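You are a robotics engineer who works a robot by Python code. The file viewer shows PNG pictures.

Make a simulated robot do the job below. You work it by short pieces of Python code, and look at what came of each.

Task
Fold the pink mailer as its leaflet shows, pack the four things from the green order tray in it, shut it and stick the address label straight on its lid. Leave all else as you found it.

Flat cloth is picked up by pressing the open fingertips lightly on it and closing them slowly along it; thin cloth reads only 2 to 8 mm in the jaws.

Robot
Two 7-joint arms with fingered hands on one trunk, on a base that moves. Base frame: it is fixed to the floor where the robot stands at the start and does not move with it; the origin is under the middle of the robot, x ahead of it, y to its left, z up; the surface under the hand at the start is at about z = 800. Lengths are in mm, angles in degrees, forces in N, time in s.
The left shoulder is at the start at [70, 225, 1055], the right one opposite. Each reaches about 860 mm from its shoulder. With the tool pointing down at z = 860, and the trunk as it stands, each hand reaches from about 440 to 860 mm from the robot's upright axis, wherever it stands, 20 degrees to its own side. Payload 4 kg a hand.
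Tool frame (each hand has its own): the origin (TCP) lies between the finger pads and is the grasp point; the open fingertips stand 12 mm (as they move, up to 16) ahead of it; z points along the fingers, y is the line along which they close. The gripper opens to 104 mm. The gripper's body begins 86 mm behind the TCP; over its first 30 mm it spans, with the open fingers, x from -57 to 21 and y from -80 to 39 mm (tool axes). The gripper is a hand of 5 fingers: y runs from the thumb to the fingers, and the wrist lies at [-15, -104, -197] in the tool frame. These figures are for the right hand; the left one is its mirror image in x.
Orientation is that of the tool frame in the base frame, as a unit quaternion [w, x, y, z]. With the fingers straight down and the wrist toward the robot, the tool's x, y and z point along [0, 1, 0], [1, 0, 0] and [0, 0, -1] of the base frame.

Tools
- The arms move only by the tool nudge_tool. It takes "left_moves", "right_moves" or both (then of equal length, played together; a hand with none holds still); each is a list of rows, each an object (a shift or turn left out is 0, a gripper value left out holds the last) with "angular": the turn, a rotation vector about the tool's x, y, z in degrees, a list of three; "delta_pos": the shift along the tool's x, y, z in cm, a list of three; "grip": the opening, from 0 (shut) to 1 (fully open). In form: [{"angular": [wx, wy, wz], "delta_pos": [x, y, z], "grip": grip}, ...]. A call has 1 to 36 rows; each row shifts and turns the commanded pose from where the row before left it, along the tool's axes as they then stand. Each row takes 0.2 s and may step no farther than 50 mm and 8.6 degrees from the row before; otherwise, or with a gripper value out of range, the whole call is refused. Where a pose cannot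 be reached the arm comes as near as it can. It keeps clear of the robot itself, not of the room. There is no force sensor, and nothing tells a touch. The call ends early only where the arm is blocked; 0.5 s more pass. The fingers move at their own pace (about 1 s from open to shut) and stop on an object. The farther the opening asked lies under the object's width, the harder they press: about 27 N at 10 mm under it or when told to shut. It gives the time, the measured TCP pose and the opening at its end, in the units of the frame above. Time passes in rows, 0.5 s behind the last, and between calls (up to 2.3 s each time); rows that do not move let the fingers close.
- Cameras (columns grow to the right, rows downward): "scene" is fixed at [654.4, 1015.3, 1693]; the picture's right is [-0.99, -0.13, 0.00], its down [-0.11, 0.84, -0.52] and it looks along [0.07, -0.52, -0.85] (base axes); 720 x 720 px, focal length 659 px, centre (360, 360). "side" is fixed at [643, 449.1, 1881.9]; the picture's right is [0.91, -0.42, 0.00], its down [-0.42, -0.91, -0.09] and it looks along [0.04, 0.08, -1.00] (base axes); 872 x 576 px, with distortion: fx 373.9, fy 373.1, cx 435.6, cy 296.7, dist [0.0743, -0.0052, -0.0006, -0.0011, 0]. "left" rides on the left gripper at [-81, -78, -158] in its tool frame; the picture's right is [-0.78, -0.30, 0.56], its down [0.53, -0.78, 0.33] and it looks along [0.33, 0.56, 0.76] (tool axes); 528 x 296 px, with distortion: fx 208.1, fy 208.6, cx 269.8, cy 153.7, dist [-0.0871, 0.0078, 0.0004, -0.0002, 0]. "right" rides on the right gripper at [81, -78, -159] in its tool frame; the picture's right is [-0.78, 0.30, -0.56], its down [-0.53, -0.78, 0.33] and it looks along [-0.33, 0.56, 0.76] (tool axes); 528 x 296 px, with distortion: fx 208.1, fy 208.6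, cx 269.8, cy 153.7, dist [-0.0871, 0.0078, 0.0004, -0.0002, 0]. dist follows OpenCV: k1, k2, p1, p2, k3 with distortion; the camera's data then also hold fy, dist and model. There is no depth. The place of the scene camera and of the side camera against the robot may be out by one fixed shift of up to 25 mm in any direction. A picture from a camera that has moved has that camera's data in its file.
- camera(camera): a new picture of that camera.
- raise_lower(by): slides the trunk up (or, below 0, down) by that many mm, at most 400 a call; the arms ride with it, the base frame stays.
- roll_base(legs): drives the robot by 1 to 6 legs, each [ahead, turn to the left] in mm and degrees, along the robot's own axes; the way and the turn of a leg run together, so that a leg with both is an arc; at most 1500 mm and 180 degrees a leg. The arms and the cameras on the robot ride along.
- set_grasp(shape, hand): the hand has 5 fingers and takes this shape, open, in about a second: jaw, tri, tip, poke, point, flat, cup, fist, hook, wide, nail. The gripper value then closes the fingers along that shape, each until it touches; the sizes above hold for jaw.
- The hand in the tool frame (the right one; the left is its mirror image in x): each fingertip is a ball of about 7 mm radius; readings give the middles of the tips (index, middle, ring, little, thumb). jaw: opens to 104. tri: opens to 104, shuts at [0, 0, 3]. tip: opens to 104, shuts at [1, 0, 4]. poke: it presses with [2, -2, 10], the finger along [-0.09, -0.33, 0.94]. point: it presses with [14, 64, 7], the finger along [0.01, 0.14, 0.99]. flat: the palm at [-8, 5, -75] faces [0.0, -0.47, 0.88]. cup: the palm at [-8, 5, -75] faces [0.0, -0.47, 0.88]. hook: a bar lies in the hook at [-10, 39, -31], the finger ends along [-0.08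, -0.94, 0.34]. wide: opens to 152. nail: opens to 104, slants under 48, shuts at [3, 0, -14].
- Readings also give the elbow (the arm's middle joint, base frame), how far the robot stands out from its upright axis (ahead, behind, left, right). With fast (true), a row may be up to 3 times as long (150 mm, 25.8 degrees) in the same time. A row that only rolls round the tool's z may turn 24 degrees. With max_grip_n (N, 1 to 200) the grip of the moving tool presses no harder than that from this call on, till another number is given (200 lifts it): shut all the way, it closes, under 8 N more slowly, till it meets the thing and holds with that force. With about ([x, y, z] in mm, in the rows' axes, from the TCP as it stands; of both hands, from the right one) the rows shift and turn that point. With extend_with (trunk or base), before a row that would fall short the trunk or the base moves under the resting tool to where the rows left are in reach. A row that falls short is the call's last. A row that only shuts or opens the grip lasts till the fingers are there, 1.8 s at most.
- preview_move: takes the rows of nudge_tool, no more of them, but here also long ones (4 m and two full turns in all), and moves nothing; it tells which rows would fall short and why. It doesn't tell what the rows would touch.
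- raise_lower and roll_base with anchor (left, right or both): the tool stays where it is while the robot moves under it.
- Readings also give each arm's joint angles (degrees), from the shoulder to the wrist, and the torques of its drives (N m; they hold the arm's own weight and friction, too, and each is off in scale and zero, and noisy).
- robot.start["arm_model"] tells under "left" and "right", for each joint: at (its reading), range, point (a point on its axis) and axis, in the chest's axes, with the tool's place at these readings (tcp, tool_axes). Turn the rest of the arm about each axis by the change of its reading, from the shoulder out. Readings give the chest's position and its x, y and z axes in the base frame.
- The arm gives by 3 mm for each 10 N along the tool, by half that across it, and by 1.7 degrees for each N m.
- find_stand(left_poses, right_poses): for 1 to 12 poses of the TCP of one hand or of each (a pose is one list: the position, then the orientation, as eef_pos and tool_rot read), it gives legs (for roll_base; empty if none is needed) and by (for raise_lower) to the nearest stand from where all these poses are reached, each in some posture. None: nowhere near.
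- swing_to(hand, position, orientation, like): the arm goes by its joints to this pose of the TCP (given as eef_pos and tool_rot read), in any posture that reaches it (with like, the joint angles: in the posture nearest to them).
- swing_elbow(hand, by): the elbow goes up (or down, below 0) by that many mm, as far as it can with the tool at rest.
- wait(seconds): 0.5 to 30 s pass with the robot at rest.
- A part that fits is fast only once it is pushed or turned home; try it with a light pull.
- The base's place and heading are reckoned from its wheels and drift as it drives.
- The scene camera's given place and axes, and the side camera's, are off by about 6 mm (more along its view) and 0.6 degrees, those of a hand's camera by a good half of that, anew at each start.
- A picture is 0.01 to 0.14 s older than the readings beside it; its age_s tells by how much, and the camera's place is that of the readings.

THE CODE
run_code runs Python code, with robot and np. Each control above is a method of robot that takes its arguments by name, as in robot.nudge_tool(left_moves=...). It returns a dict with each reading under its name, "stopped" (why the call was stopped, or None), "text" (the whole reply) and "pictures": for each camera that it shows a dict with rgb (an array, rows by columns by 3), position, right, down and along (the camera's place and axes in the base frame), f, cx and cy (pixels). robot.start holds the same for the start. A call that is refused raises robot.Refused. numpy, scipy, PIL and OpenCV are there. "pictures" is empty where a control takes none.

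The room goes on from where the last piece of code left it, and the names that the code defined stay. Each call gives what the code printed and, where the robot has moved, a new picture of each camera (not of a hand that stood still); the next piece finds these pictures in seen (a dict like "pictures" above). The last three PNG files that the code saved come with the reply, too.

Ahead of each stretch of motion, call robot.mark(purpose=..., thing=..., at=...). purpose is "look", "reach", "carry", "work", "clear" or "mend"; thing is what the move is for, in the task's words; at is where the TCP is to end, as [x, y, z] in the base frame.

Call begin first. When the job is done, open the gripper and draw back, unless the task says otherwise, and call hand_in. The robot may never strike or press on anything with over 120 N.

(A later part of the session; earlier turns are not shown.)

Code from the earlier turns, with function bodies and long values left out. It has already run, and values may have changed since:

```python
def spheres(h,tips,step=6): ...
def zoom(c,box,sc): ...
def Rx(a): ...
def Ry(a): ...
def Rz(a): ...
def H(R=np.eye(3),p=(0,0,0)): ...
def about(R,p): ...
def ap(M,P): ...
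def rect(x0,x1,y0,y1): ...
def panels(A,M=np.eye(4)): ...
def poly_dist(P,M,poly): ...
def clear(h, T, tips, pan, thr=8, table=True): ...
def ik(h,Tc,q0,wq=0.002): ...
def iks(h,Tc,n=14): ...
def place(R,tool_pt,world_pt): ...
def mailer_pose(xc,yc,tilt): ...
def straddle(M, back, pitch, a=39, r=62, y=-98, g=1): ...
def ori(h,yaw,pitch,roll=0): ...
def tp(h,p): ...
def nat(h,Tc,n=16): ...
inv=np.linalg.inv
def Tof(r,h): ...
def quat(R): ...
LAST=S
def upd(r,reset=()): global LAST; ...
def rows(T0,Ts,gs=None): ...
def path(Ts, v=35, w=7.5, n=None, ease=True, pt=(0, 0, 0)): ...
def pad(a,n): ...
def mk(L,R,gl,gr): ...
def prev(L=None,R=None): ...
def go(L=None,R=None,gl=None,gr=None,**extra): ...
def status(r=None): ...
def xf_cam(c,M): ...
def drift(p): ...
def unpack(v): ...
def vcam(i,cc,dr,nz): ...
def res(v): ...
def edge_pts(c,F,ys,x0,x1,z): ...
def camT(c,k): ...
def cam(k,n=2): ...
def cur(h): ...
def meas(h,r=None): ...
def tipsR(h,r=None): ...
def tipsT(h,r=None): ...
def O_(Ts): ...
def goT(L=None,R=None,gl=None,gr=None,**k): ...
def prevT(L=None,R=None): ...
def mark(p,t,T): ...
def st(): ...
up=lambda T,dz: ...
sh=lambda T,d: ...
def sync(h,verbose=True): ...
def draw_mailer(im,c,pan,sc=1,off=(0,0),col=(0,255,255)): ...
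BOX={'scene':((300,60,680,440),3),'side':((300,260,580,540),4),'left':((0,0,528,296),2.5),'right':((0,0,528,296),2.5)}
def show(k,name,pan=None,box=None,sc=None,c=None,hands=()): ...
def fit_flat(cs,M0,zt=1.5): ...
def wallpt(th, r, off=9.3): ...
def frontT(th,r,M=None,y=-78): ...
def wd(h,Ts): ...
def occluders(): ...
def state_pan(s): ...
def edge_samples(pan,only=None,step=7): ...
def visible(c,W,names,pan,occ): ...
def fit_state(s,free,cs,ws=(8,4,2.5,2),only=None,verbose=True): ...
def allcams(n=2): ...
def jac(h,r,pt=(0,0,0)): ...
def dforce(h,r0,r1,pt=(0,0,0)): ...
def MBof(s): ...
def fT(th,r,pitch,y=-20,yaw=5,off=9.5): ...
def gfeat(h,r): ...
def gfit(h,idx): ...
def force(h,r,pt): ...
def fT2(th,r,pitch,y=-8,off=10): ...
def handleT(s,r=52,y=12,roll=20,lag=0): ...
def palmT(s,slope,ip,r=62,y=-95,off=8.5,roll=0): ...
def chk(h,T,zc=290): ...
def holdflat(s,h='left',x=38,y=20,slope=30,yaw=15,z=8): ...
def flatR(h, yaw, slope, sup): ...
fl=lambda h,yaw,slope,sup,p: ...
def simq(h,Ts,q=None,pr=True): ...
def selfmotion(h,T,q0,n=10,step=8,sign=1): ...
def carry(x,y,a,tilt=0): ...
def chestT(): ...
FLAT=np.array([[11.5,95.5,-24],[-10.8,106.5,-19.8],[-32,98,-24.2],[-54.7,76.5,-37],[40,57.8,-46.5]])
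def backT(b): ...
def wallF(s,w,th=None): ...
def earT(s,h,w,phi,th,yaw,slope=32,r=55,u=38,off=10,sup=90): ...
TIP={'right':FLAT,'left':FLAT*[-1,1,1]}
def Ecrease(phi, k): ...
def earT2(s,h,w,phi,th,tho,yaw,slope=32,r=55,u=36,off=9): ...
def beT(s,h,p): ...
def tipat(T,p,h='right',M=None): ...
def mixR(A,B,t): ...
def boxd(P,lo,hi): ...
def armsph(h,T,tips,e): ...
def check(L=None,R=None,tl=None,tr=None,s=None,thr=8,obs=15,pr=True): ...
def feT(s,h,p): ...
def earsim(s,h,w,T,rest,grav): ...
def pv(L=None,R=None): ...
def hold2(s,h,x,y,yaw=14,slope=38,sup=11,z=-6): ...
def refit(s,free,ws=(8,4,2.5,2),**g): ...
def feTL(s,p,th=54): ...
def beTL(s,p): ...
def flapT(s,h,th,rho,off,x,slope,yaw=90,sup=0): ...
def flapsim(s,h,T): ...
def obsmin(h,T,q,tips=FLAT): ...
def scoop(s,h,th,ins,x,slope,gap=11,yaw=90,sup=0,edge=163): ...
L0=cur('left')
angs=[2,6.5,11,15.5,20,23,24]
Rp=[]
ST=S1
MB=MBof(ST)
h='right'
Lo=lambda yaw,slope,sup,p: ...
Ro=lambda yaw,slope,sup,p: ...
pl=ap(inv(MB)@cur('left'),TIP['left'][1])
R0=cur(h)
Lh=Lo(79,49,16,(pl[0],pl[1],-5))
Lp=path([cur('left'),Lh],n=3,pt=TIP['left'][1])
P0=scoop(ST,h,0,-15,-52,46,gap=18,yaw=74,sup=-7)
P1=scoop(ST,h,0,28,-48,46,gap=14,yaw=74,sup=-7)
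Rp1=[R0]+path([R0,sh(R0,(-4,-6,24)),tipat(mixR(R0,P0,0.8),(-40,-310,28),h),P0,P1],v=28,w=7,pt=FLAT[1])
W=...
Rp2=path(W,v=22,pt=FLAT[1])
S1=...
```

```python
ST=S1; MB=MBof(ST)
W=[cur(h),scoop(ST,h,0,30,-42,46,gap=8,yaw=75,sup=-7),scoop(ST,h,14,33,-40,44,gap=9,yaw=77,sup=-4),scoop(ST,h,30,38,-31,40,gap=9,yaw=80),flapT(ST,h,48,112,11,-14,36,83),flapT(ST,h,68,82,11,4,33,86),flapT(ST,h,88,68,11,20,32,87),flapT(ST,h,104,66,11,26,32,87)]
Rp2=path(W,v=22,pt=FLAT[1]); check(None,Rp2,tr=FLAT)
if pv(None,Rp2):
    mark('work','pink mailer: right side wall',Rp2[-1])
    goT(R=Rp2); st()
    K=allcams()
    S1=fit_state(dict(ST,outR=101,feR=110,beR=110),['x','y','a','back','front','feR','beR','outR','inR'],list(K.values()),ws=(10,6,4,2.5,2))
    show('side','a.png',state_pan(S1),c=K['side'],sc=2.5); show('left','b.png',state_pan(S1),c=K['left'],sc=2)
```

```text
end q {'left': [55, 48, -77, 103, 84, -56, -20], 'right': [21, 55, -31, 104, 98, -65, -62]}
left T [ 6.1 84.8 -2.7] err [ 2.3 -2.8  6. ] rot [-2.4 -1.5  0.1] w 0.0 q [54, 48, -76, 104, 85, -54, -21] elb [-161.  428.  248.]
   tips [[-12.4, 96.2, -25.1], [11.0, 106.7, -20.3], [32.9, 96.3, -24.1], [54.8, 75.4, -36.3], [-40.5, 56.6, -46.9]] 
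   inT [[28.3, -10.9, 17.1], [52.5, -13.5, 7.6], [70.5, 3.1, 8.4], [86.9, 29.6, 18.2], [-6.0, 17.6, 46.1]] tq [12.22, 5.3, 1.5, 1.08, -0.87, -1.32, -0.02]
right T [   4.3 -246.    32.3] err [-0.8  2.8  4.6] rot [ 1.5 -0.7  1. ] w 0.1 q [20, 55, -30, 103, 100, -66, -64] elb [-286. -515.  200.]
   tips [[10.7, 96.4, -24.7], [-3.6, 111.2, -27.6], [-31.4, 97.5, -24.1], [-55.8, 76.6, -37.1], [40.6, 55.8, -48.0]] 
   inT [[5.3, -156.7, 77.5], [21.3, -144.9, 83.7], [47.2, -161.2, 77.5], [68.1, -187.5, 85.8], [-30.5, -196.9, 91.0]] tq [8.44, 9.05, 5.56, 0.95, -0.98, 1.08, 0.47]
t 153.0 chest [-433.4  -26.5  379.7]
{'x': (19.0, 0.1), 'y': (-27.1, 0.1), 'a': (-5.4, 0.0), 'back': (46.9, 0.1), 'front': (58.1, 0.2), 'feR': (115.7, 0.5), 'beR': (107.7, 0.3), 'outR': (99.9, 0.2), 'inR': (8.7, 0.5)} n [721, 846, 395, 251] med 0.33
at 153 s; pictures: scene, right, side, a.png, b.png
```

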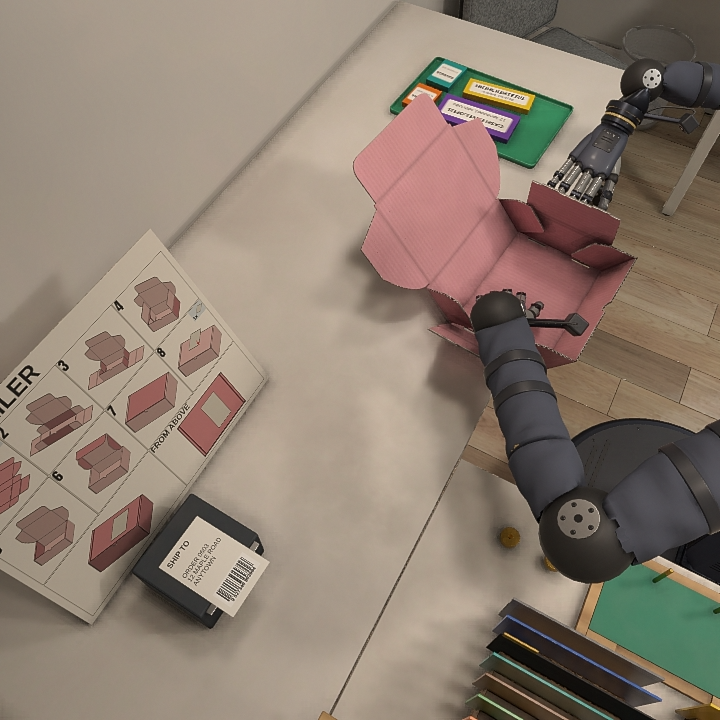

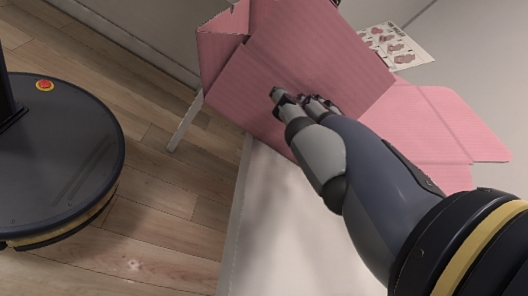

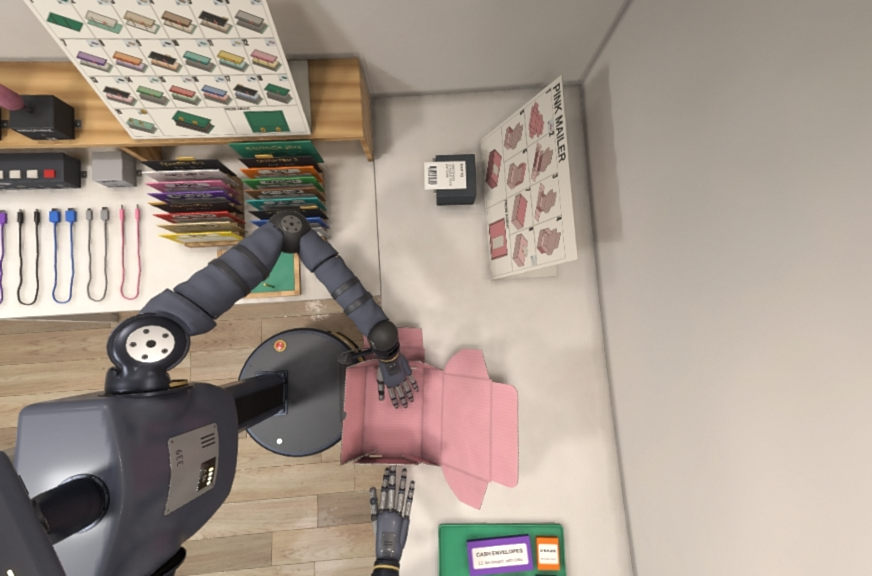

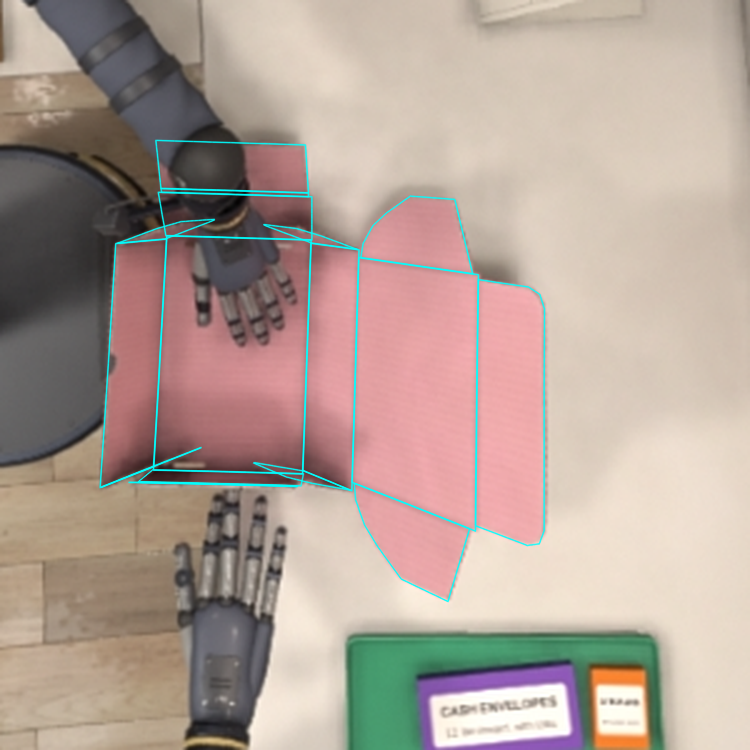

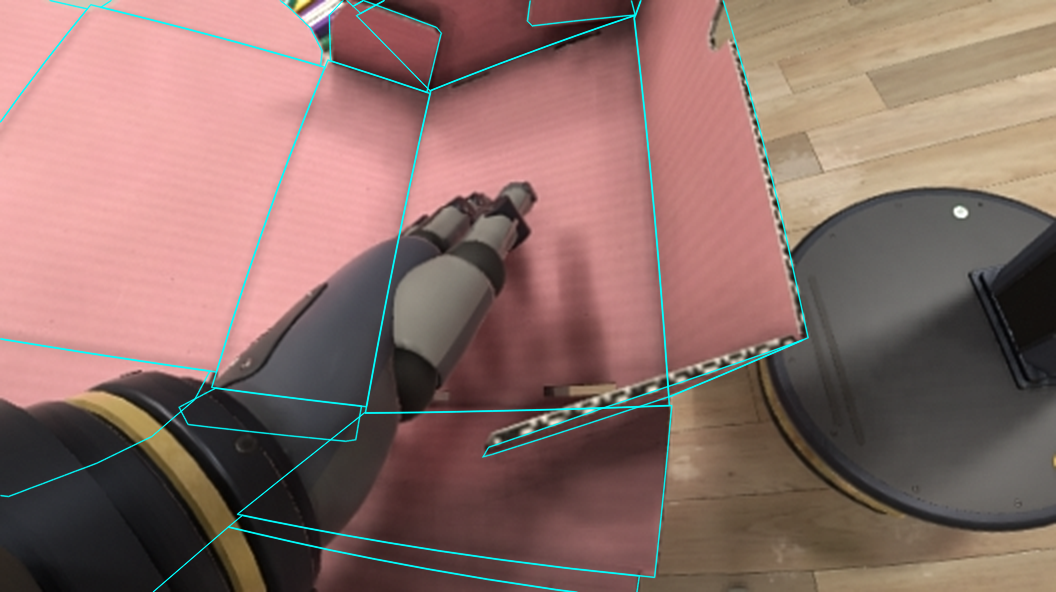

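```python
ST=dict(S1,outR=48,inR=0,feR=71,beR=75); MB=MBof(ST)
def eartop(s,h,w,th,phi,v):
    sx=1 if w=='back' else -1; sy=-1 if h=='right' else 1; p=np.radians(phi)
    return ap(wallF(s,w,th),(-sx*v*np.sin(p),sy*(122.8+v*np.cos(p)),np.interp(v,[0,53,78],[76.2,72.7,60.2])))
FD=np.array([0,0.73,0.683]); FN=np.array([0,-0.683,0.73])
def pressT(s,h,w,th,phi,v,R,fin=2,back=14,r=8):
    # finger 'fin' crosses the ear's top edge at v, 'back' mm behind its tip
    R=MBof(s)[:3,:3]@R; E=eartop(s,h,w,th,phi,v); e=eartop(s,h,w,th,phi,v+1)-E; n=np.cross(R@FD,e); n*=np.sign(n[2])/np.linalg.norm(n)
    return place(R,TIP[h][fin]-back*FD,E+r*n)
def backR(th): return flatR('right',np.interp(th,[47,92],[70,58]),np.interp(th,[47,92],[26,17]),np.interp(th,[47,92],[38,22]))
def bpress(s,th): return pressT(s,'right','back',th,np.interp(th,[50,82],[75,90]),42,backR(th))
SD=dict(ST,x=ST['x']+115)
for th in (47,55,65,75,85,91):
    T=bpress(SD,th); s=dict(SD,back=th,beR=np.interp(th,[50,82],[75,90]))
    print(th,wd('right',[T]),ap(inv(MBof(SD))@T,FLAT)[[2,4]].round().tolist(),clear('right',T,FLAT,state_pan(s),thr=10))
T=pressT(SD,'right','back',91,90,42,flatR('right',58,17,0)); s=dict(SD,back=91,front=91,beR=90,feR=88,outR=40)
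print(ap(inv(MBof(SD))@T,FLAT).round().tolist(),clear('right',T,FLAT,state_pan(s),thr=10))
print([ (a,clear('right',T,FLAT,{k:v for k,v in state_pan(dict(s,outR=a)).items() if k=='inR'},thr=5,table=False)) for a in (25,30,35)])
print(clear('left',sh(meas('left'),(115,0,0)),FLAT,state_pan(dict(SD,back=91)),thr=15,table=False))
```

```text
47 [520] [[111.0, -120.0, 82.0], [43.0, -122.0, 133.0]] beR/M1:9.9 beR/M2:8.3 beR/R2:-0.0 beR/R3:-0.0 inR/L1:-1.5 inR/T1:2.2 inR/palm:-17.0
55 [502] [[99.0, -118.0, 85.0], [28.0, -119.0, 133.0]] beR/M2:9.5 beR/R2:0.1 beR/R3:0.1 inR/L1:0.0 inR/T1:2.2 inR/palm:-15.7
65 [479] [[83.0, -115.0, 86.0], [9.0, -114.0, 129.0]] beR/R2:0.3 beR/R3:0.3 inR/L1:2.0 inR/T1:2.2 inR/palm:-16.7
75 [459] [[68.0, -111.0, 84.0], [-9.0, -109.0, 122.0]] beR/R2:0.4 beR/R3:0.4 inR/L1:2.1 inR/T1:0.4 inR/palm:-17.4 inR/wrist:7.5
85 [443] [[53.0, -109.0, 80.0], [-26.0, -105.0, 113.0]] beR/R2:0.5 beR/R3:0.5 inR/L1:-0.2 inR/T1:-3.7 inR/palm:-18.9 inR/wrist:-3.4
91 [435] [[45.0, -108.0, 76.0], [-35.0, -103.0, 105.0]] feR/T1:-0.6 feR/T2:1.4 beR/R2:0.5 beR/R3:0.5 brR/L1:7.5 inR/L1:-3.4 inR/T1:-7.9 inR/palm:-18.0 inR/wrist:-7.1
[[7.0, -87.0, 75.0], [32.0, -89.0, 76.0], [45.0, -108.0, 76.0], [51.0, -142.0, 78.0], [-40.0, -109.0, 78.0]] feR/I1:7.6 feR/I2:8.4 feR/T2:-1.8 feR/T3:-3.4 beR/M2:8.8 beR/R2:0.3 beR/R3:0.3 inR/T1:-9.1 inR/palm:-19.6 inR/wrist:-15.3
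[(25, 'inR/wrist:4.6'), (30, 'inR/wrist:-6.7'), (35, 'inR/T1:1.1 inR/palm:-6.0 inR/wrist:-14.3')]
base/I3:7.2 base/L3:10.2 base/M2:10.8 base/M3:-1.5 base/R2:12.1 base/R3:-0.1 back/L2:14.6 back/L3:11.0 feL/T1:13.3 beL/L1:13.2 beL/palm:-3.4 inL/wrist:12.1
at 153 s; pictures: none, as the robot has not moved
```

```python
pl=ap(inv(MB)@meas('left'),TIP['left'][1]); print(pl)
for yaw,sl,sup in((78,49-2.5,16),(78,52,16),(70,52,16),(70,50,10),(62,52,16),(78,56,18)):
    T=MB@fl('left',yaw,sl,sup,pl); out=[]
    for th,ph in((47,73),(60,73),(70,75),(80,80),(91,87)):
        pan=state_pan(dict(ST,back=th,beL=ph,feL=71)); sp,tag=spheres('left',FLAT); P=ap(T,sp[:,:3])
        out.append([round(float((poly_dist(P,*pan[k])-sp[:,3]).min())) for k in('beL','feL','inL','dustL','lid')])
    print(yaw,sl,sup,out, ap(inv(MB)@T,TIP['left'])[:,2].round(1))
```

```text
[31.70060515 16.75227761  6.26084396]
78 46.5 16 [[7, 14, 12, 82, 73], [1, 14, 12, 67, 64], [-8, 14, 12, 55, 54], [-11, 14, 12, 42, 41], [-12, 14, 12, 28, 27]] [15.5  6.3  7.2 17.1 45.8]
78 52 16 [[16, 25, 33, 81, 71], [9, 25, 33, 66, 62], [4, 25, 33, 53, 52], [0, 25, 33, 40, 39], [-1, 25, 33, 25, 24]] [16.   6.3  8.4 20.6 49.1]
70 52 16 [[23, 20, 37, 89, 78], [19, 20, 37, 78, 70], [10, 20, 37, 66, 61], [5, 20, 37, 53, 51], [0, 20, 37, 37, 37]] [16.   6.3  8.4 20.6 49.1]
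70 50 10 [[21, 15, 29, 87, 75], [15, 15, 29, 76, 67], [7, 15, 29, 64, 58], [2, 15, 29, 50, 48], [-2, 15, 29, 35, 35]] [14.3  6.3  9.3 22.1 44.4]
62 52 16 [[30, 24, 44, 97, 85], [28, 24, 44, 86, 77], [20, 24, 44, 77, 69], [11, 24, 44, 66, 59], [5, 24, 44, 50, 47]] [16.   6.3  8.4 20.6 49.1]
78 56 18 [[23, 33, 48, 82, 71], [16, 33, 48, 68, 61], [13, 33, 48, 54, 51], [8, 33, 48, 40, 39], [6, 33, 48, 25, 24]] [16.8  6.3  8.9 22.4 52.3]
at 153 s; pictures: none, as the robot has not moved
```

```python
def backR(th): return flatR('right',np.interp(th,[47,92],[70,58]),np.interp(th,[47,92],[30,21]),np.interp(th,[47,92],[38,22]))
SD=dict(ST,x=ST['x']+115,y=ST['y']+0); MD=MBof(SD)
L0=cur('left'); pl=ap(inv(MB)@L0,TIP['left'][1]); L1=MD@fl('left',64,55,19,(pl[0]+4,pl[1],-5))
Lp=[L0]*4+path([L0,L1],v=20,pt=TIP['left'][1])
Hv=sh(bpress(SD,47),(10,-6,24))
Rp=path([cur('right'),flapT(ST,'right',85,80,12,26,32,87),flapT(ST,'right',50,96,14,26,28,86),sh(MB@fl('right',84,26,4,(24,-268,88)),(25,0,0)),sh(MB@fl('right',80,26,14,(30,-268,152)),(75,0,0)),MD@fl('right',73,28,30,(85,-190,150)),Hv],v=34,w=7,pt=FLAT[1])
ss=[dict(ST,x=ST['x']+ap(T,TIP['left'][1])[0]-ap(L0,TIP['left'][1])[0]) for T in Lp]
print(len(Lp),len(Rp),wd('left',Lp)[-1],wd('right',Rp)); check(Lp,Rp,tl=FLAT,tr=FLAT,s=ss,thr=8,obs=20); simq('left',Lp); simq('right',Rp)
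```

```text
12 15 503 [428, 443, 462, 482, 498, 496, 498, 506, 514, 519, 520, 520, 520, 521, 520]
0  l:table/M3:-7 l:base/M3:-6 l:beL/palm:6 r:beR/R3:-1 r:inR/L1:-11
1  l:table/M3:-7 l:base/M3:-6 l:beL/palm:6 r:brR/I3:5 r:inR/M1:-10
2  l:table/M3:-7 l:base/M3:-6 l:beL/palm:6 r:inR/M3:4
3  l:table/M3:-7 l:base/M3:-6 l:beL/palm:6
4  l:table/M3:-7 l:base/M3:-6
5  l:table/M3:-7 l:base/M3:-6
6  l:table/M3:-7 l:base/M3:-6
7  l:table/M3:-7 l:base/M3:-6
8  l:table/M3:-7 l:base/M3:-6
9  l:table/M3:-7 l:base/M3:-6
10  l:table/M3:-7 l:base/M3:-6
11  l:table/M3:-7 l:base/M3:-6
12  l:table/M3:-7 l:base/M3:-6
13  l:table/M3:-7 l:base/M3:-6
14  l:table/M3:-7 l:base/M3:-6
end q {'left': [62, 35, -77, 85, 81, -62, -6], 'right': [46, 39, -41, 78, 97, -66, -16]}
   ([55, 47, -77, 103, 84, -56, -20], [-159, 423, 246], 0)
   ([55, 47, -77, 103, 84, -56, -20], [-159, 423, 246], 0)
   ([55, 46, -77, 102, 84, -57, -19], [-155, 419, 246], 0)
   ([57, 43, -77, 97, 83, -58, -15], [-141, 406, 247], 0)
   ([59, 40, -77, 92, 82, -60, -11], [-126, 390, 248], 0)
   ([61, 36, -77, 86, 81, -61, -7], [-111, 372, 251], 0)
   ([62, 35, -77, 85, 81, -62, -6], [-108, 368, 252], 0)
   ([21, 56, -29, 103, 101, -67, -64], [-287, -523, 208], 0)
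   ([13, 60, -23, 94, 111, -68, -79], [-314, -536, 217], 0)
   ([15, 63, -20, 85, 118, -76, -82], [-314, -544, 233], 0)
   ([24, 63, -22, 85, 118, -79, -67], [-292, -546, 246], 0)
   ([34, 58, -27, 80, 114, -79, -53], [-254, -529, 238], 0)
   ([42, 50, -33, 78, 107, -76, -37], [-210, -502, 229], 0)
   ([46, 44, -37, 78, 101, -71, -24], [-183, -476, 219], 0)
   ([46, 39, -41, 78, 97, -66, -16], [-169, -454, 208], 0)
   ([46, 39, -41, 78, 97, -66, -16], [-169, -454, 208], 0)
at 153 s; pictures: none, as the robot has not moved
```

```python
if pv(Lp,Rp):
    mark('reach','pink mailer: right back ear, box slid onto the table',Rp[-1])
    goT(L=Lp,R=Rp); st()
    K=allcams()
    S1=refit(SD,['back','front','feR','beR','outL','outR','beL','feL'],ws=(16,8,4,2.5,2))
    BOX['side']=((330,280,610,560),3)
    show('side','a.png',state_pan(S1),c=K['side']); show('right','b.png',state_pan(S1),c=K['right'],sc=2)
```

```text
left T [99.7 68.9 10.8] err [ 2.6 -1.3  7.6] rot [-1.9 -1.6 -0.8] w 0.0 q [61, 36, -75, 86, 81, -61, -8] elb [-108.  377.  251.]
   tips [[-12.4, 96.2, -25.1], [12.6, 107.4, -20.4], [31.7, 98.2, -23.8], [54.8, 75.4, -36.3], [-40.5, 56.6, -46.9]] 
   inT [[147.7, -18.6, 19.4], [172.6, -13.5, 8.2], [183.9, 4.7, 9.7], [193.5, 35.8, 21.8], [109.4, -3.0, 52.9]] tq [15.86, 3.69, 3.18, 0.9, -1.05, -0.47, 0.17]
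right T [ 143.9 -196.4   92.6] err [ 1.4 -2.3  0.2] rot [ 0.1 -0.3 -0. ] w 0.1 q [46, 39, -40, 78, 96, -67, -16] elb [-169. -456.  205.]
   tips [[10.7, 96.4, -24.7], [-11.2, 106.3, -20.8], [-31.4, 97.5, -24.1], [-55.8, 76.6, -37.1], [40.6, 55.8, -48.0]] 
   inT [[218.3, -140.3, 129.3], [237.5, -145.7, 115.4], [243.5, -165.3, 106.5], [245.2, -199.6, 102.3], [176.0, -158.5, 160.4]] tq [16.55, 4.45, 6.67, 3.85, 0.6, 0.79, 0.17]
t 157.3 chest [-432.1  -26.3  379.5]
{'x': (139.3, 0.1), 'y': (-29.3, 0.1), 'a': (0.1, 0.0), 'back': (47.0, 0.1), 'front': (58.4, 0.2), 'feR': (72.0, 0.2), 'beR': (75.4, 0.4), 'outL': (49.4, 0.1), 'outR': (46.5, 0.1), 'beL': (72.6, 0.3), 'feL': (73.2, 0.3)} n [745, 791, 305, 628] med 0.31
at 157 s; pictures: scene, right, left, side, a.png, b.png
```

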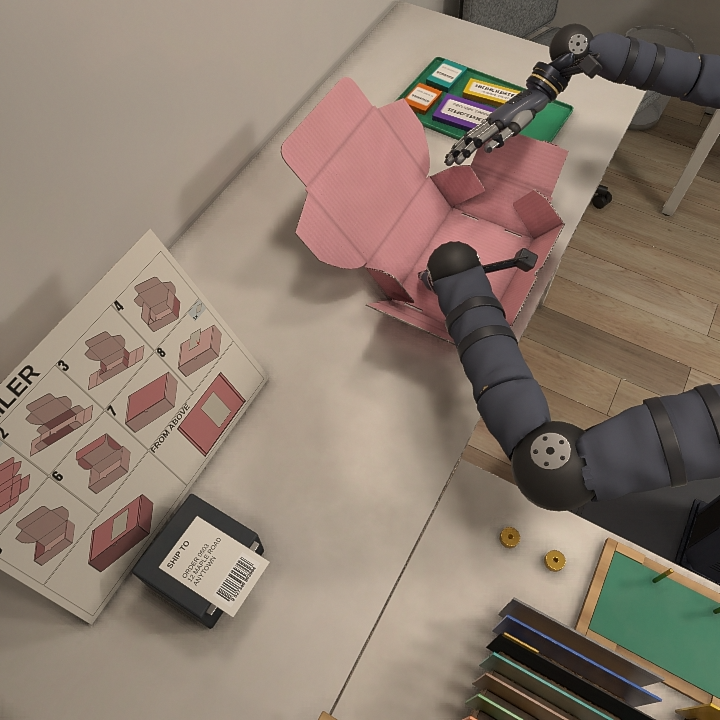

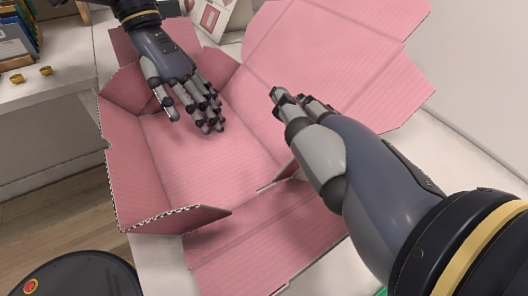

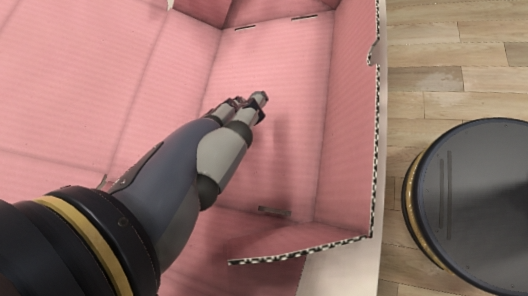

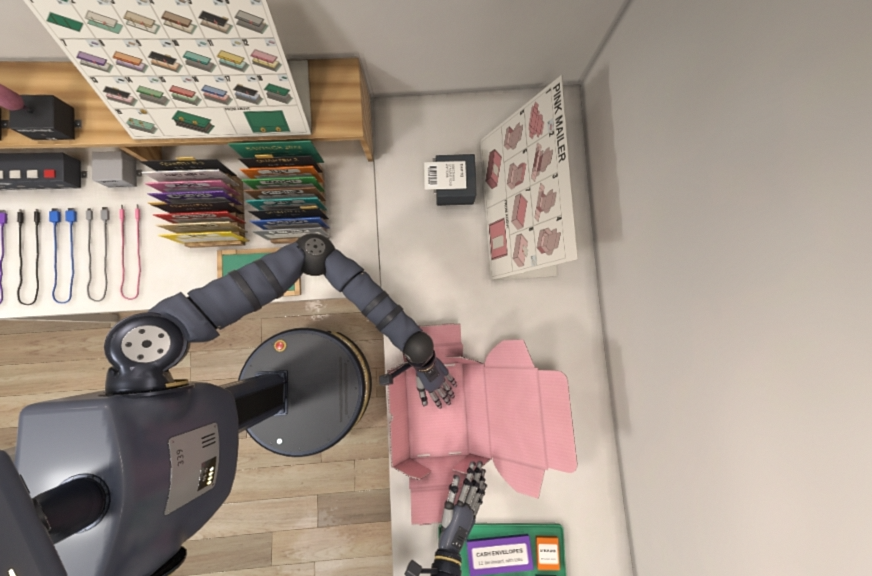

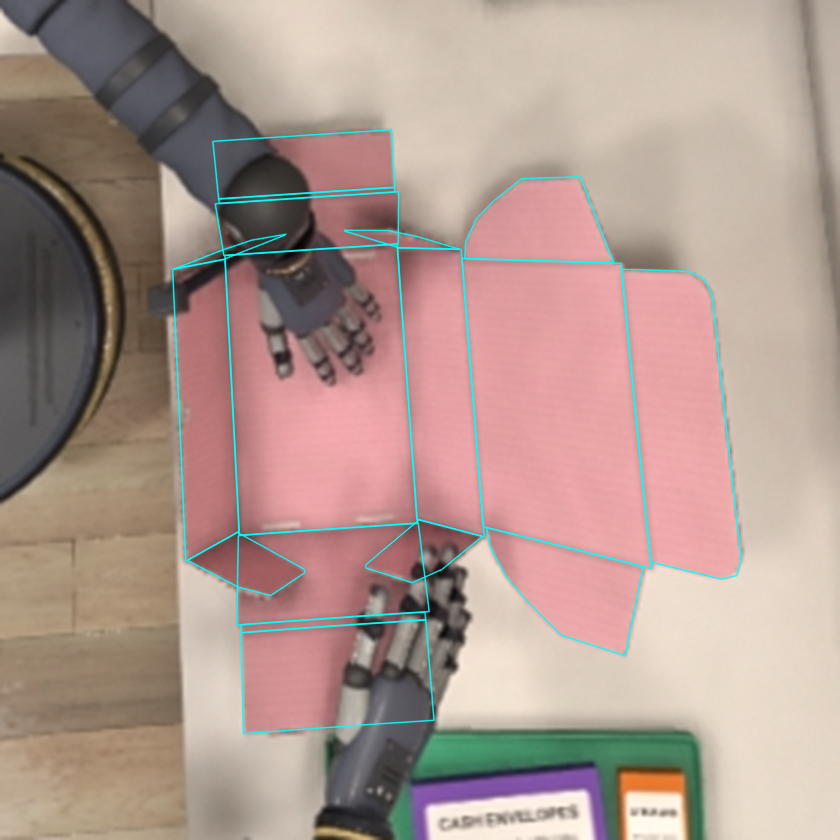

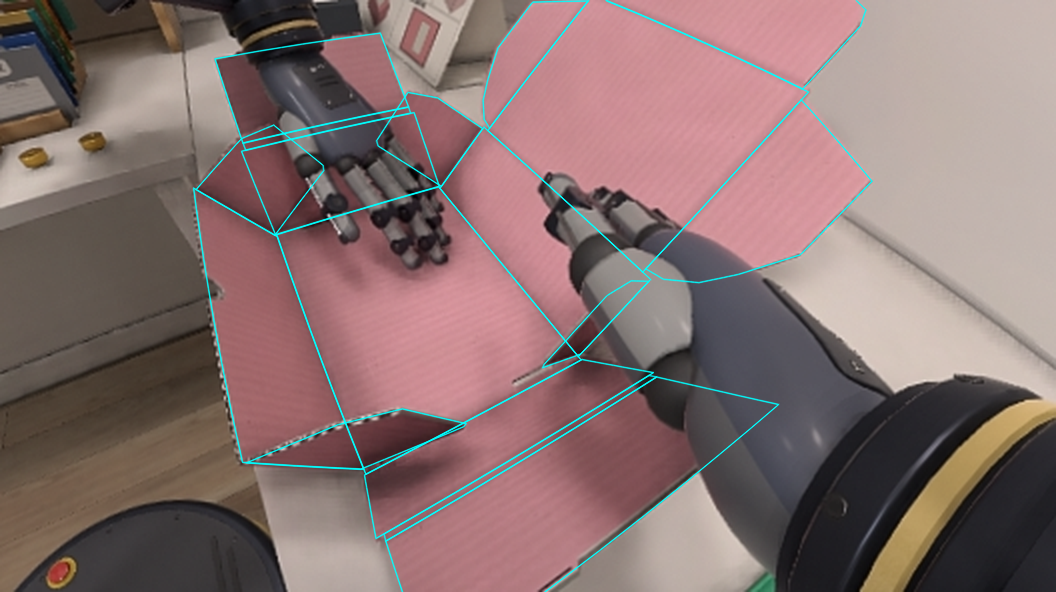

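```python
ST=S1; MB=MBof(ST)
Rp=path([cur('right'),sh(bpress(ST,47),(3,0,6))]+[bpress(ST,t) for t in (50,58,66,74,82,90)]+[sh(bpress(ST,92),(0,0,-4))],v=12,w=5,pt=FLAT[2])
print(len(Rp)); check(None,Rp,tr=FLAT); 
pan=state_pan(dict(ST,back=91,beL=87)); print(clear('left',meas('left'),FLAT,pan,thr=12,table=False))
if pv(None,Rp):
    mark('work','pink mailer: back wall upright by its right ear',Rp[-1])
    goT(R=Rp); st()
    K=allcams()
    S1=fit_state(dict(ST,back=88,beR=88,beL=85,outR=35),['x','y','a','back','lid','front','beR','beL','outL','outR','inR'],list(K.values()),ws=(12,8,4,2.5,2))
    show('side','a.png',state_pan(S1),c=K['side']); show('right','b.png',state_pan(S1),c=K['right'],sc=2); show('scene','c.png',state_pan(S1),c=K['scene'],box=(300,60,620,380),sc=3)
```

```text
10
end q {'left': [61, 35, -76, 85, 80, -62, -6], 'right': [26, 43, -36, 95, 92, -46, -28]}
base/I3:9.7 base/M3:-0.5 base/R3:1.4 beL/L1:10.7 beL/palm:2.8
left T [101.1  69.3  10.1] err [ 4.  -0.9  6.9] rot [-1.8 -1.8 -0.4] w 0.0 q [61, 36, -75, 86, 81, -61, -7] elb [-108.  377.  251.]
   tips [[-12.4, 96.2, -25.1], [11.4, 106.5, -19.1], [32.8, 98.2, -24.3], [54.8, 75.4, -36.3], [-40.5, 56.6, -46.9]] 
   inT [[149.7, -17.9, 18.8], [172.8, -12.4, 6.8], [186.8, 6.4, 9.5], [195.1, 37.0, 21.4], [111.2, -2.5, 52.3]] tq [14.39, 3.3, 2.39, 1.6, -0.65, -0.78, 0.01]
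right T [  90.5 -169.7   30. ] err [-0.7 -1.   1.5] rot [-0.1 -0.  -0. ] w 0.1 q [26, 44, -37, 95, 92, -45, -27] elb [-244. -477.  168.]
   tips [[10.7, 96.4, -24.7], [-11.2, 106.3, -20.8], [-33.2, 97.6, -23.9], [-56.6, 77.4, -38.8], [40.6, 55.8, -48.0]] 
   inT [[150.6, -113.7, 87.1], [173.1, -118.8, 79.3], [182.9, -139.1, 71.5], [185.9, -173.2, 69.8], [101.4, -132.6, 104.6]] tq [11.03, 4.85, 5.26, 4.06, 0.39, 0.73, 0.25]
t 159.7 chest [-432.1  -26.6  379.7]
{'x': (139.3, 0.2), 'y': (-28.8, 0.1), 'a': (-0.0, 0.0), 'back': (82.4, 0.2), 'lid': (10.0, 0.3), 'front': (57.9, 0.2), 'beR': (106.6, 0.9), 'beL': (80.5, 0.5), 'outL': (48.1, 0.1), 'outR': (34.5, 0.4), 'inR': (2.5, 1.0)} n [559, 651, 285, 373] med 0.44
at 160 s; pictures: scene, right, side, a.png, b.png, c.png
```

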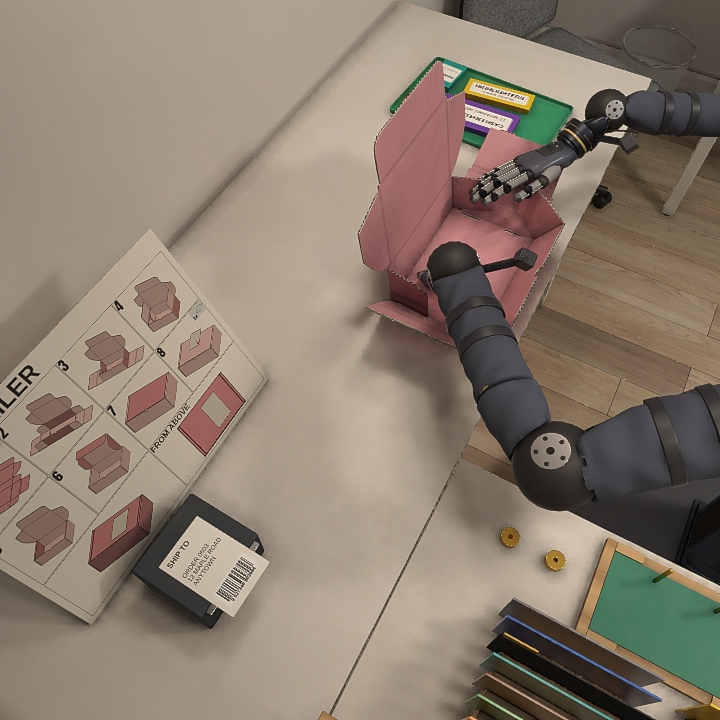

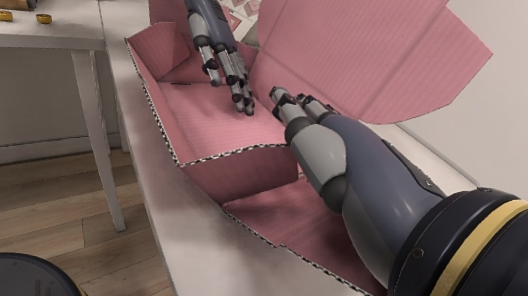

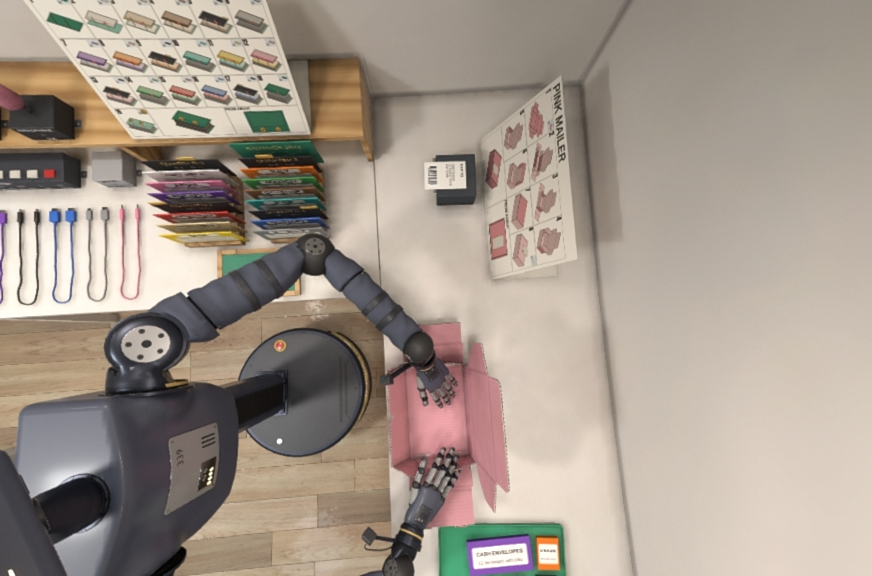

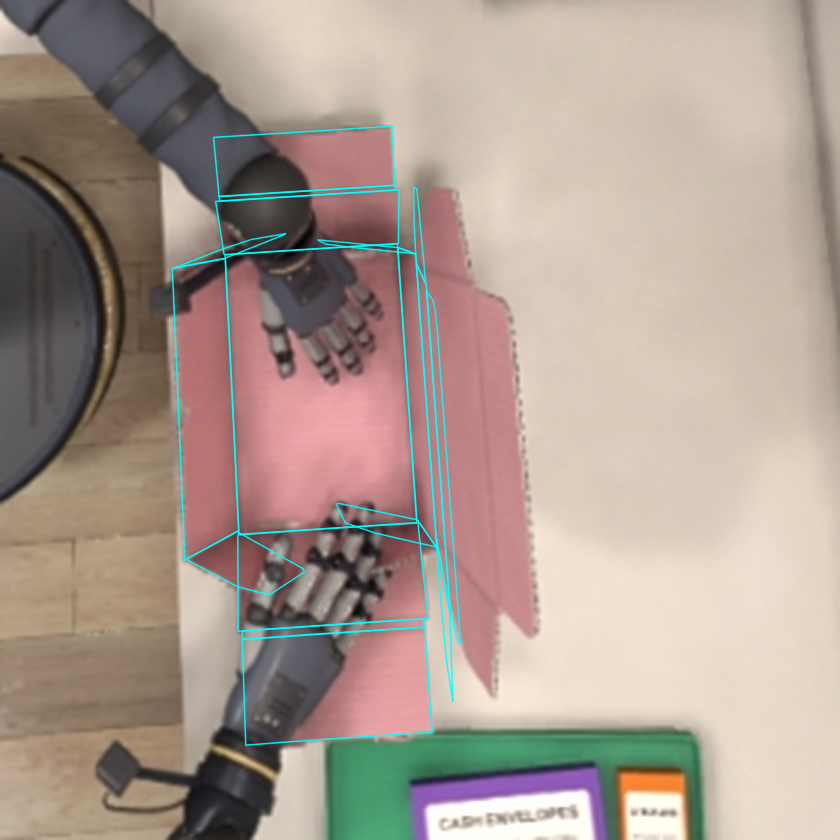

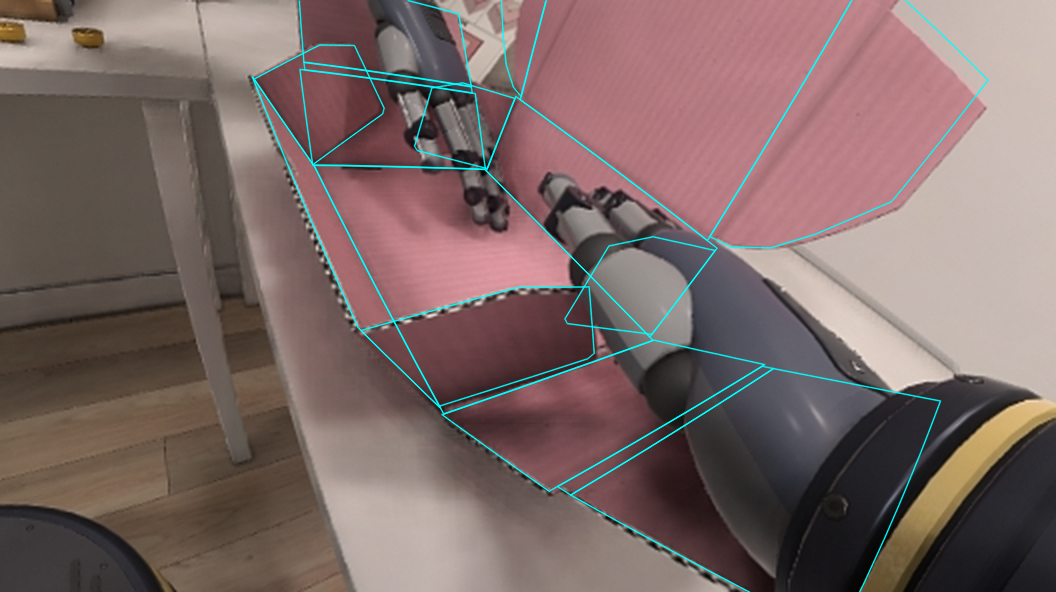

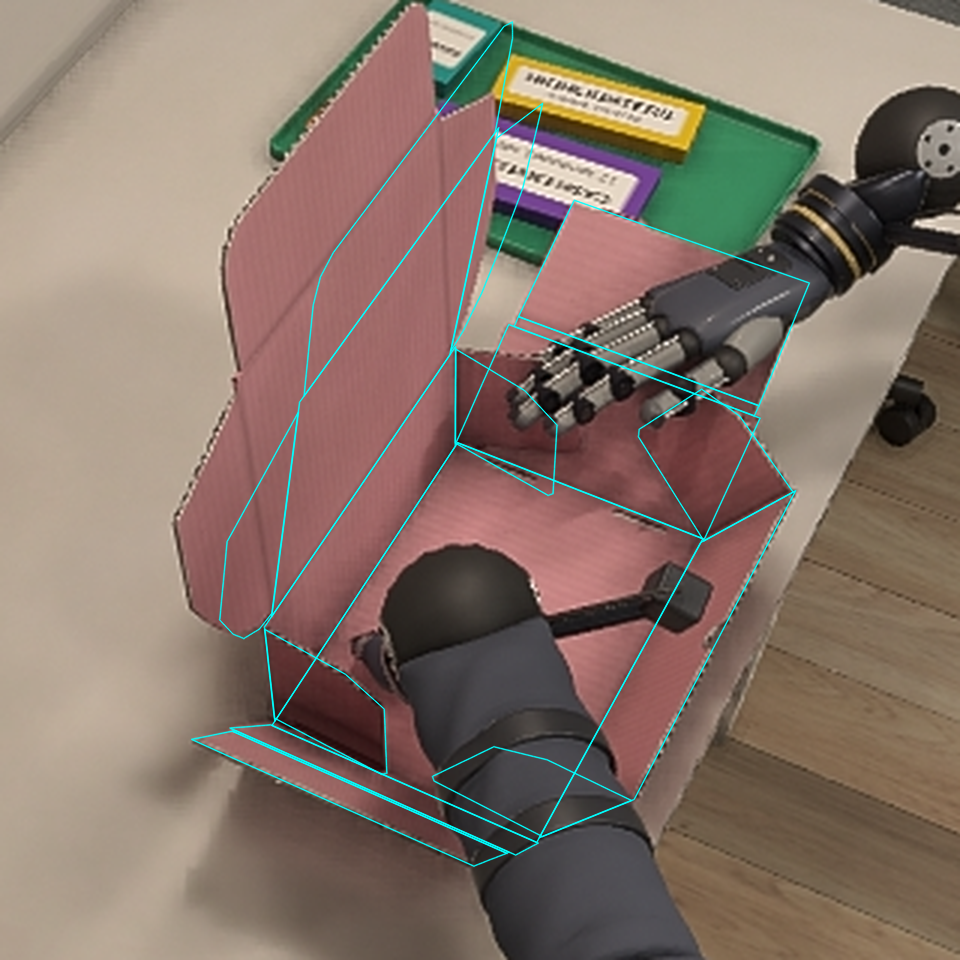

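```python
S1=fit_state(dict(ST,back=81,lid=-1,beR=72,beL=80,outR=33),['x','y','a','back','lid','tuck','front','beR','beL','outL','outR','inR','feR'],list(K.values()),ws=(6,4,2.5,2))
print(clear('right',meas('right'),tipsR('right'),state_pan(S1),thr=8)); print(clear('left',meas('left'),FLAT,state_pan(S1),thr=8))
show('side','a.png',state_pan(S1),c=K['side'],box=(400,430,500,520),sc=9); show('scene','c.png',state_pan(S1),c=K['scene'],box=(440,140,580,250),sc=7); show('scene','b.png',None,c=K['scene'],box=(440,140,580,250),sc=7)
```

```text
{'x': (139.1, 0.2), 'y': (-28.8, 0.1), 'a': (-0.1, 0.0), 'back': (82.2, 0.2), 'lid': (-2.7, 0.3), 'tuck': (-0.4, 0.4), 'front': (58.0, 0.2), 'beR': (76.0, 1.0), 'beL': (80.4, 0.5), 'outL': (48.1, 0.1), 'outR': (34.8, 0.3), 'inR': (-0.8, 1.0), 'feR': (71.1, 0.5)} n [713, 729, 292, 433] med 0.28
feR/T1:-3.7 feR/T2:-1.8 beR/L3:2.6 beR/R1:5.3 beR/R2:-0.4 beR/R3:3.7 inR/palm:5.6 inR/wrist:0.2
base/M3:-1.0 base/R3:1.0 beL/palm:7.0 table/M3:0.6 table/R3:2.6
at 160 s; pictures: a.png, c.png, b.png
```

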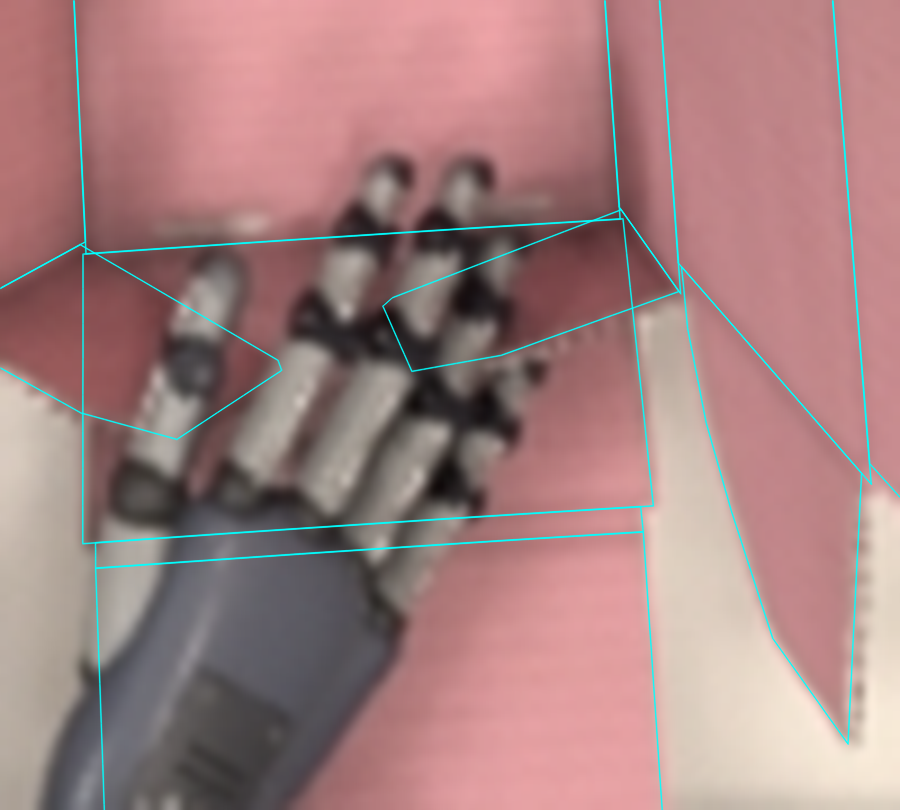

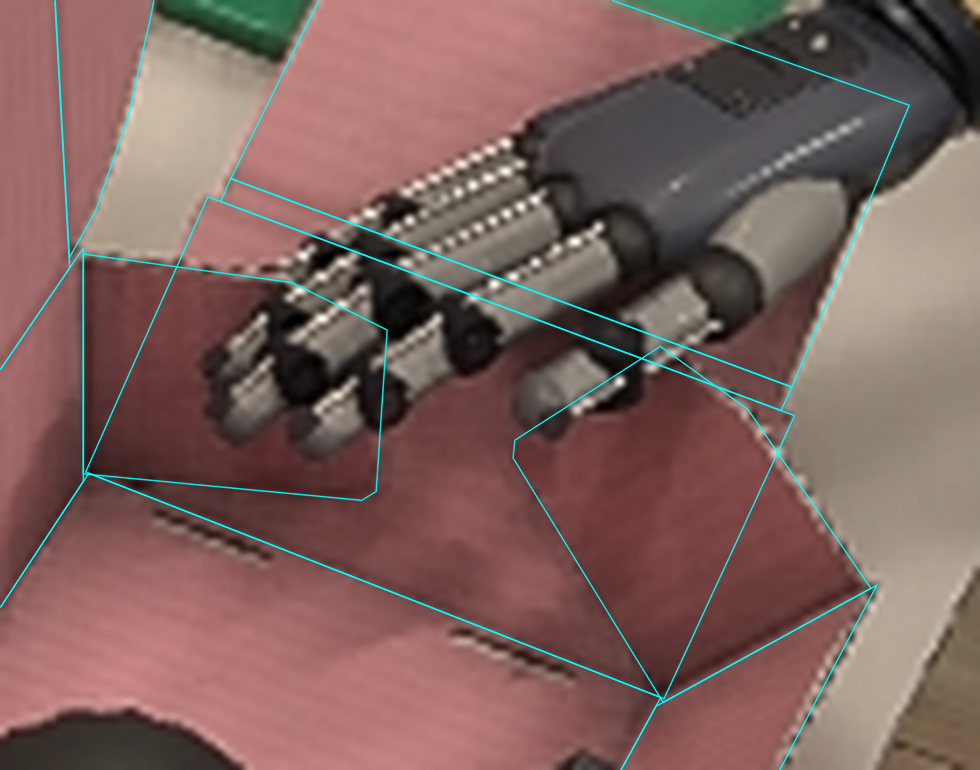

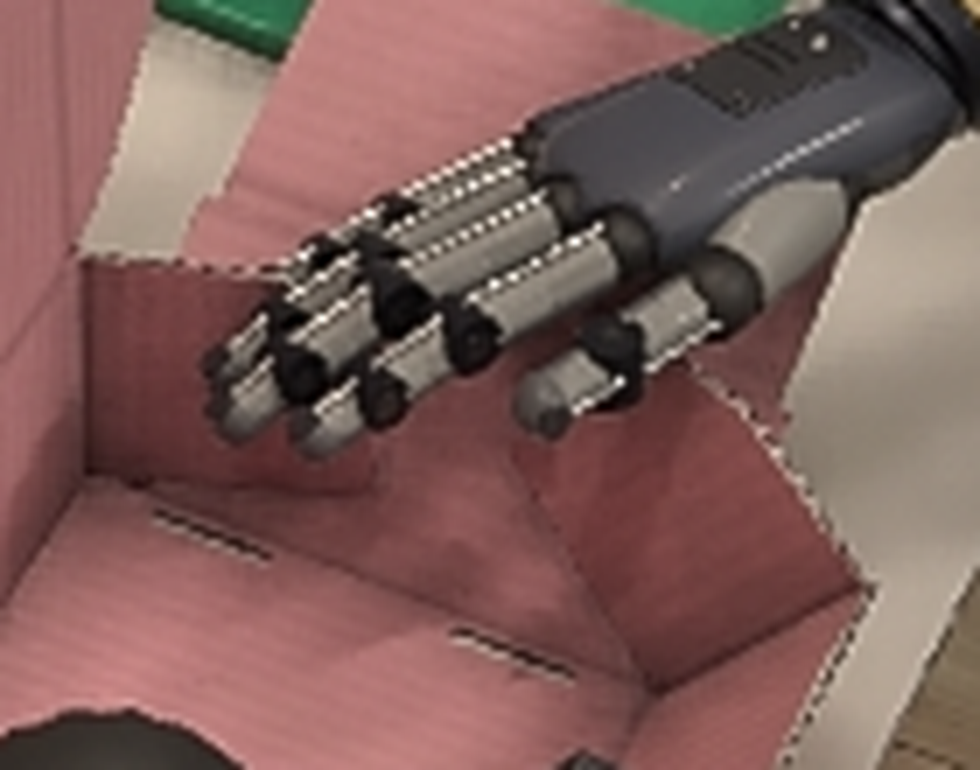

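```python
ST=S1; MB=MBof(ST); R0=cur('right'); pr=ap(R0,FLAT[2]-20*FD)
def Radj(dy,dz,dr): return sh(about(Ry(dr),pr)@R0,(0,dy,dz))
Rp=[Radj(5,-1,1.5),Radj(11,-4,3.5),Radj(14,-9,5),Radj(14,-13,6)]
for T,(b,p) in zip(Rp,((83,82),(86,88),(91,90),(92,90))): print(ap(inv(MB)@T,FLAT).round().tolist(),clear('right',T,FLAT,state_pan(dict(ST,back=b,beR=p)),thr=5))
if pv(None,Rp):
    mark('work','pink mailer: press the right back ear down',Rp[-1]); r0=LAST
    goT(R=Rp); st()
    K=allcams()
    S1=fit_state(dict(ST,back=90,beR=87,beL=86),['x','y','a','back','lid','front','beR','beL','outL','outR','feR'],list(K.values()),ws=(8,4,2.5,2))
    print(dforce('right',r0,LAST,FLAT[2]))
    show('scene','c.png',state_pan(S1),c=K['scene'],box=(340,50,600,370),sc=3); show('scene','b.png',None,c=K['scene'],box=(440,140,580,250),sc=6)
```

```text
[[11.0, -79.0, 84.0], [35.0, -83.0, 75.0], [44.0, -103.0, 69.0], [45.0, -137.0, 65.0], [-34.0, -96.0, 102.0]] feR/T1:-0.7 feR/T2:1.7 beR/L3:0.1 beR/R1:3.3 beR/R2:-2.4 beR/R3:4.2 inR/wrist:-0.4
[[11.0, -73.0, 82.0], [35.0, -77.0, 72.0], [43.0, -97.0, 65.0], [45.0, -131.0, 62.0], [-34.0, -90.0, 102.0]] feR/T1:-1.1 feR/T2:4.2 beR/L3:-1.1 beR/R1:2.3 beR/R2:-4.1 beR/R3:4.3 inR/wrist:0.4
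[[12.0, -70.0, 77.0], [34.0, -74.0, 67.0], [43.0, -94.0, 60.0], [45.0, -128.0, 56.0], [-33.0, -87.0, 98.0]] feR/T1:-4.4 feR/T2:4.4 beR/L3:-2.6 beR/R1:-0.5 beR/R2:-5.3 inR/wrist:-1.4
[[12.0, -70.0, 74.0], [34.0, -74.0, 63.0], [43.0, -94.0, 56.0], [44.0, -128.0, 52.0], [-32.0, -87.0, 96.0]] feR/T1:-7.0 feR/T2:3.1 beR/L3:-2.6 beR/R1:-3.0 beR/R2:-8.5 inR/wrist:-3.5
left T [99.3 70.5 11.7] err [2.2 0.3 8.5] rot [-1.7 -1.8  0.3] w 0.0 q [61, 36, -75, 86, 80, -60, -7] elb [-108.  377.  251.]
   tips [[-12.4, 96.2, -25.1], [11.7, 105.3, -20.3], [33.3, 97.8, -24.3], [54.8, 75.4, -36.3], [-40.5, 56.6, -46.9]] 
   inT [[149.0, -16.1, 20.3], [172.0, -9.3, 9.7], [186.0, 9.2, 11.1], [193.7, 39.3, 23.0], [110.3, -1.3, 53.8]] tq [14.5, 0.5, 2.03, 2.52, -0.12, -0.88, -0.13]
right T [  86.2 -156.3   29. ] err [-0.2 -1.6  4.6] rot [ 0.3 -2.1 -0.3] w 0.1 q [28, 42, -39, 95, 90, -47, -22] elb [-237. -467.  163.]
   tips [[10.7, 96.4, -24.7], [-11.2, 106.3, -20.8], [-26.6, 99.2, -26.7], [-55.9, 76.1, -38.3], [40.6, 55.8, -48.0]] 
   inT [[150.4, -101.0, 82.3], [172.3, -106.1, 72.9], [178.2, -122.7, 69.8], [182.7, -160.7, 61.6], [102.4, -119.8, 103.0]] tq [9.14, 5.23, 3.94, 1.66, -0.14, 0.3, 0.45]
t 160.9 chest [-433.7  -26.4  381.3]
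{'x': (141.9, 0.2), 'y': (-25.2, 0.1), 'a': (-0.4, 0.0), 'back': (82.8, 0.2), 'lid': (9.5, 0.3), 'front': (58.0, 0.2), 'beR': (99.0, 1.0), 'beL': (80.3, 0.5), 'outL': (47.6, 0.1), 'outR': (36.3, 0.3), 'feR': (71.9, 0.5)} n [565, 645, 292, 399] med 0.38
(array([ 2.2,  0.3, -4.8]), array([ 0.04, -0.19,  0.08, -0.37,  0.07, -0.02, -0.03]))
at 161 s; pictures: scene, right, side, c.png, b.png
```

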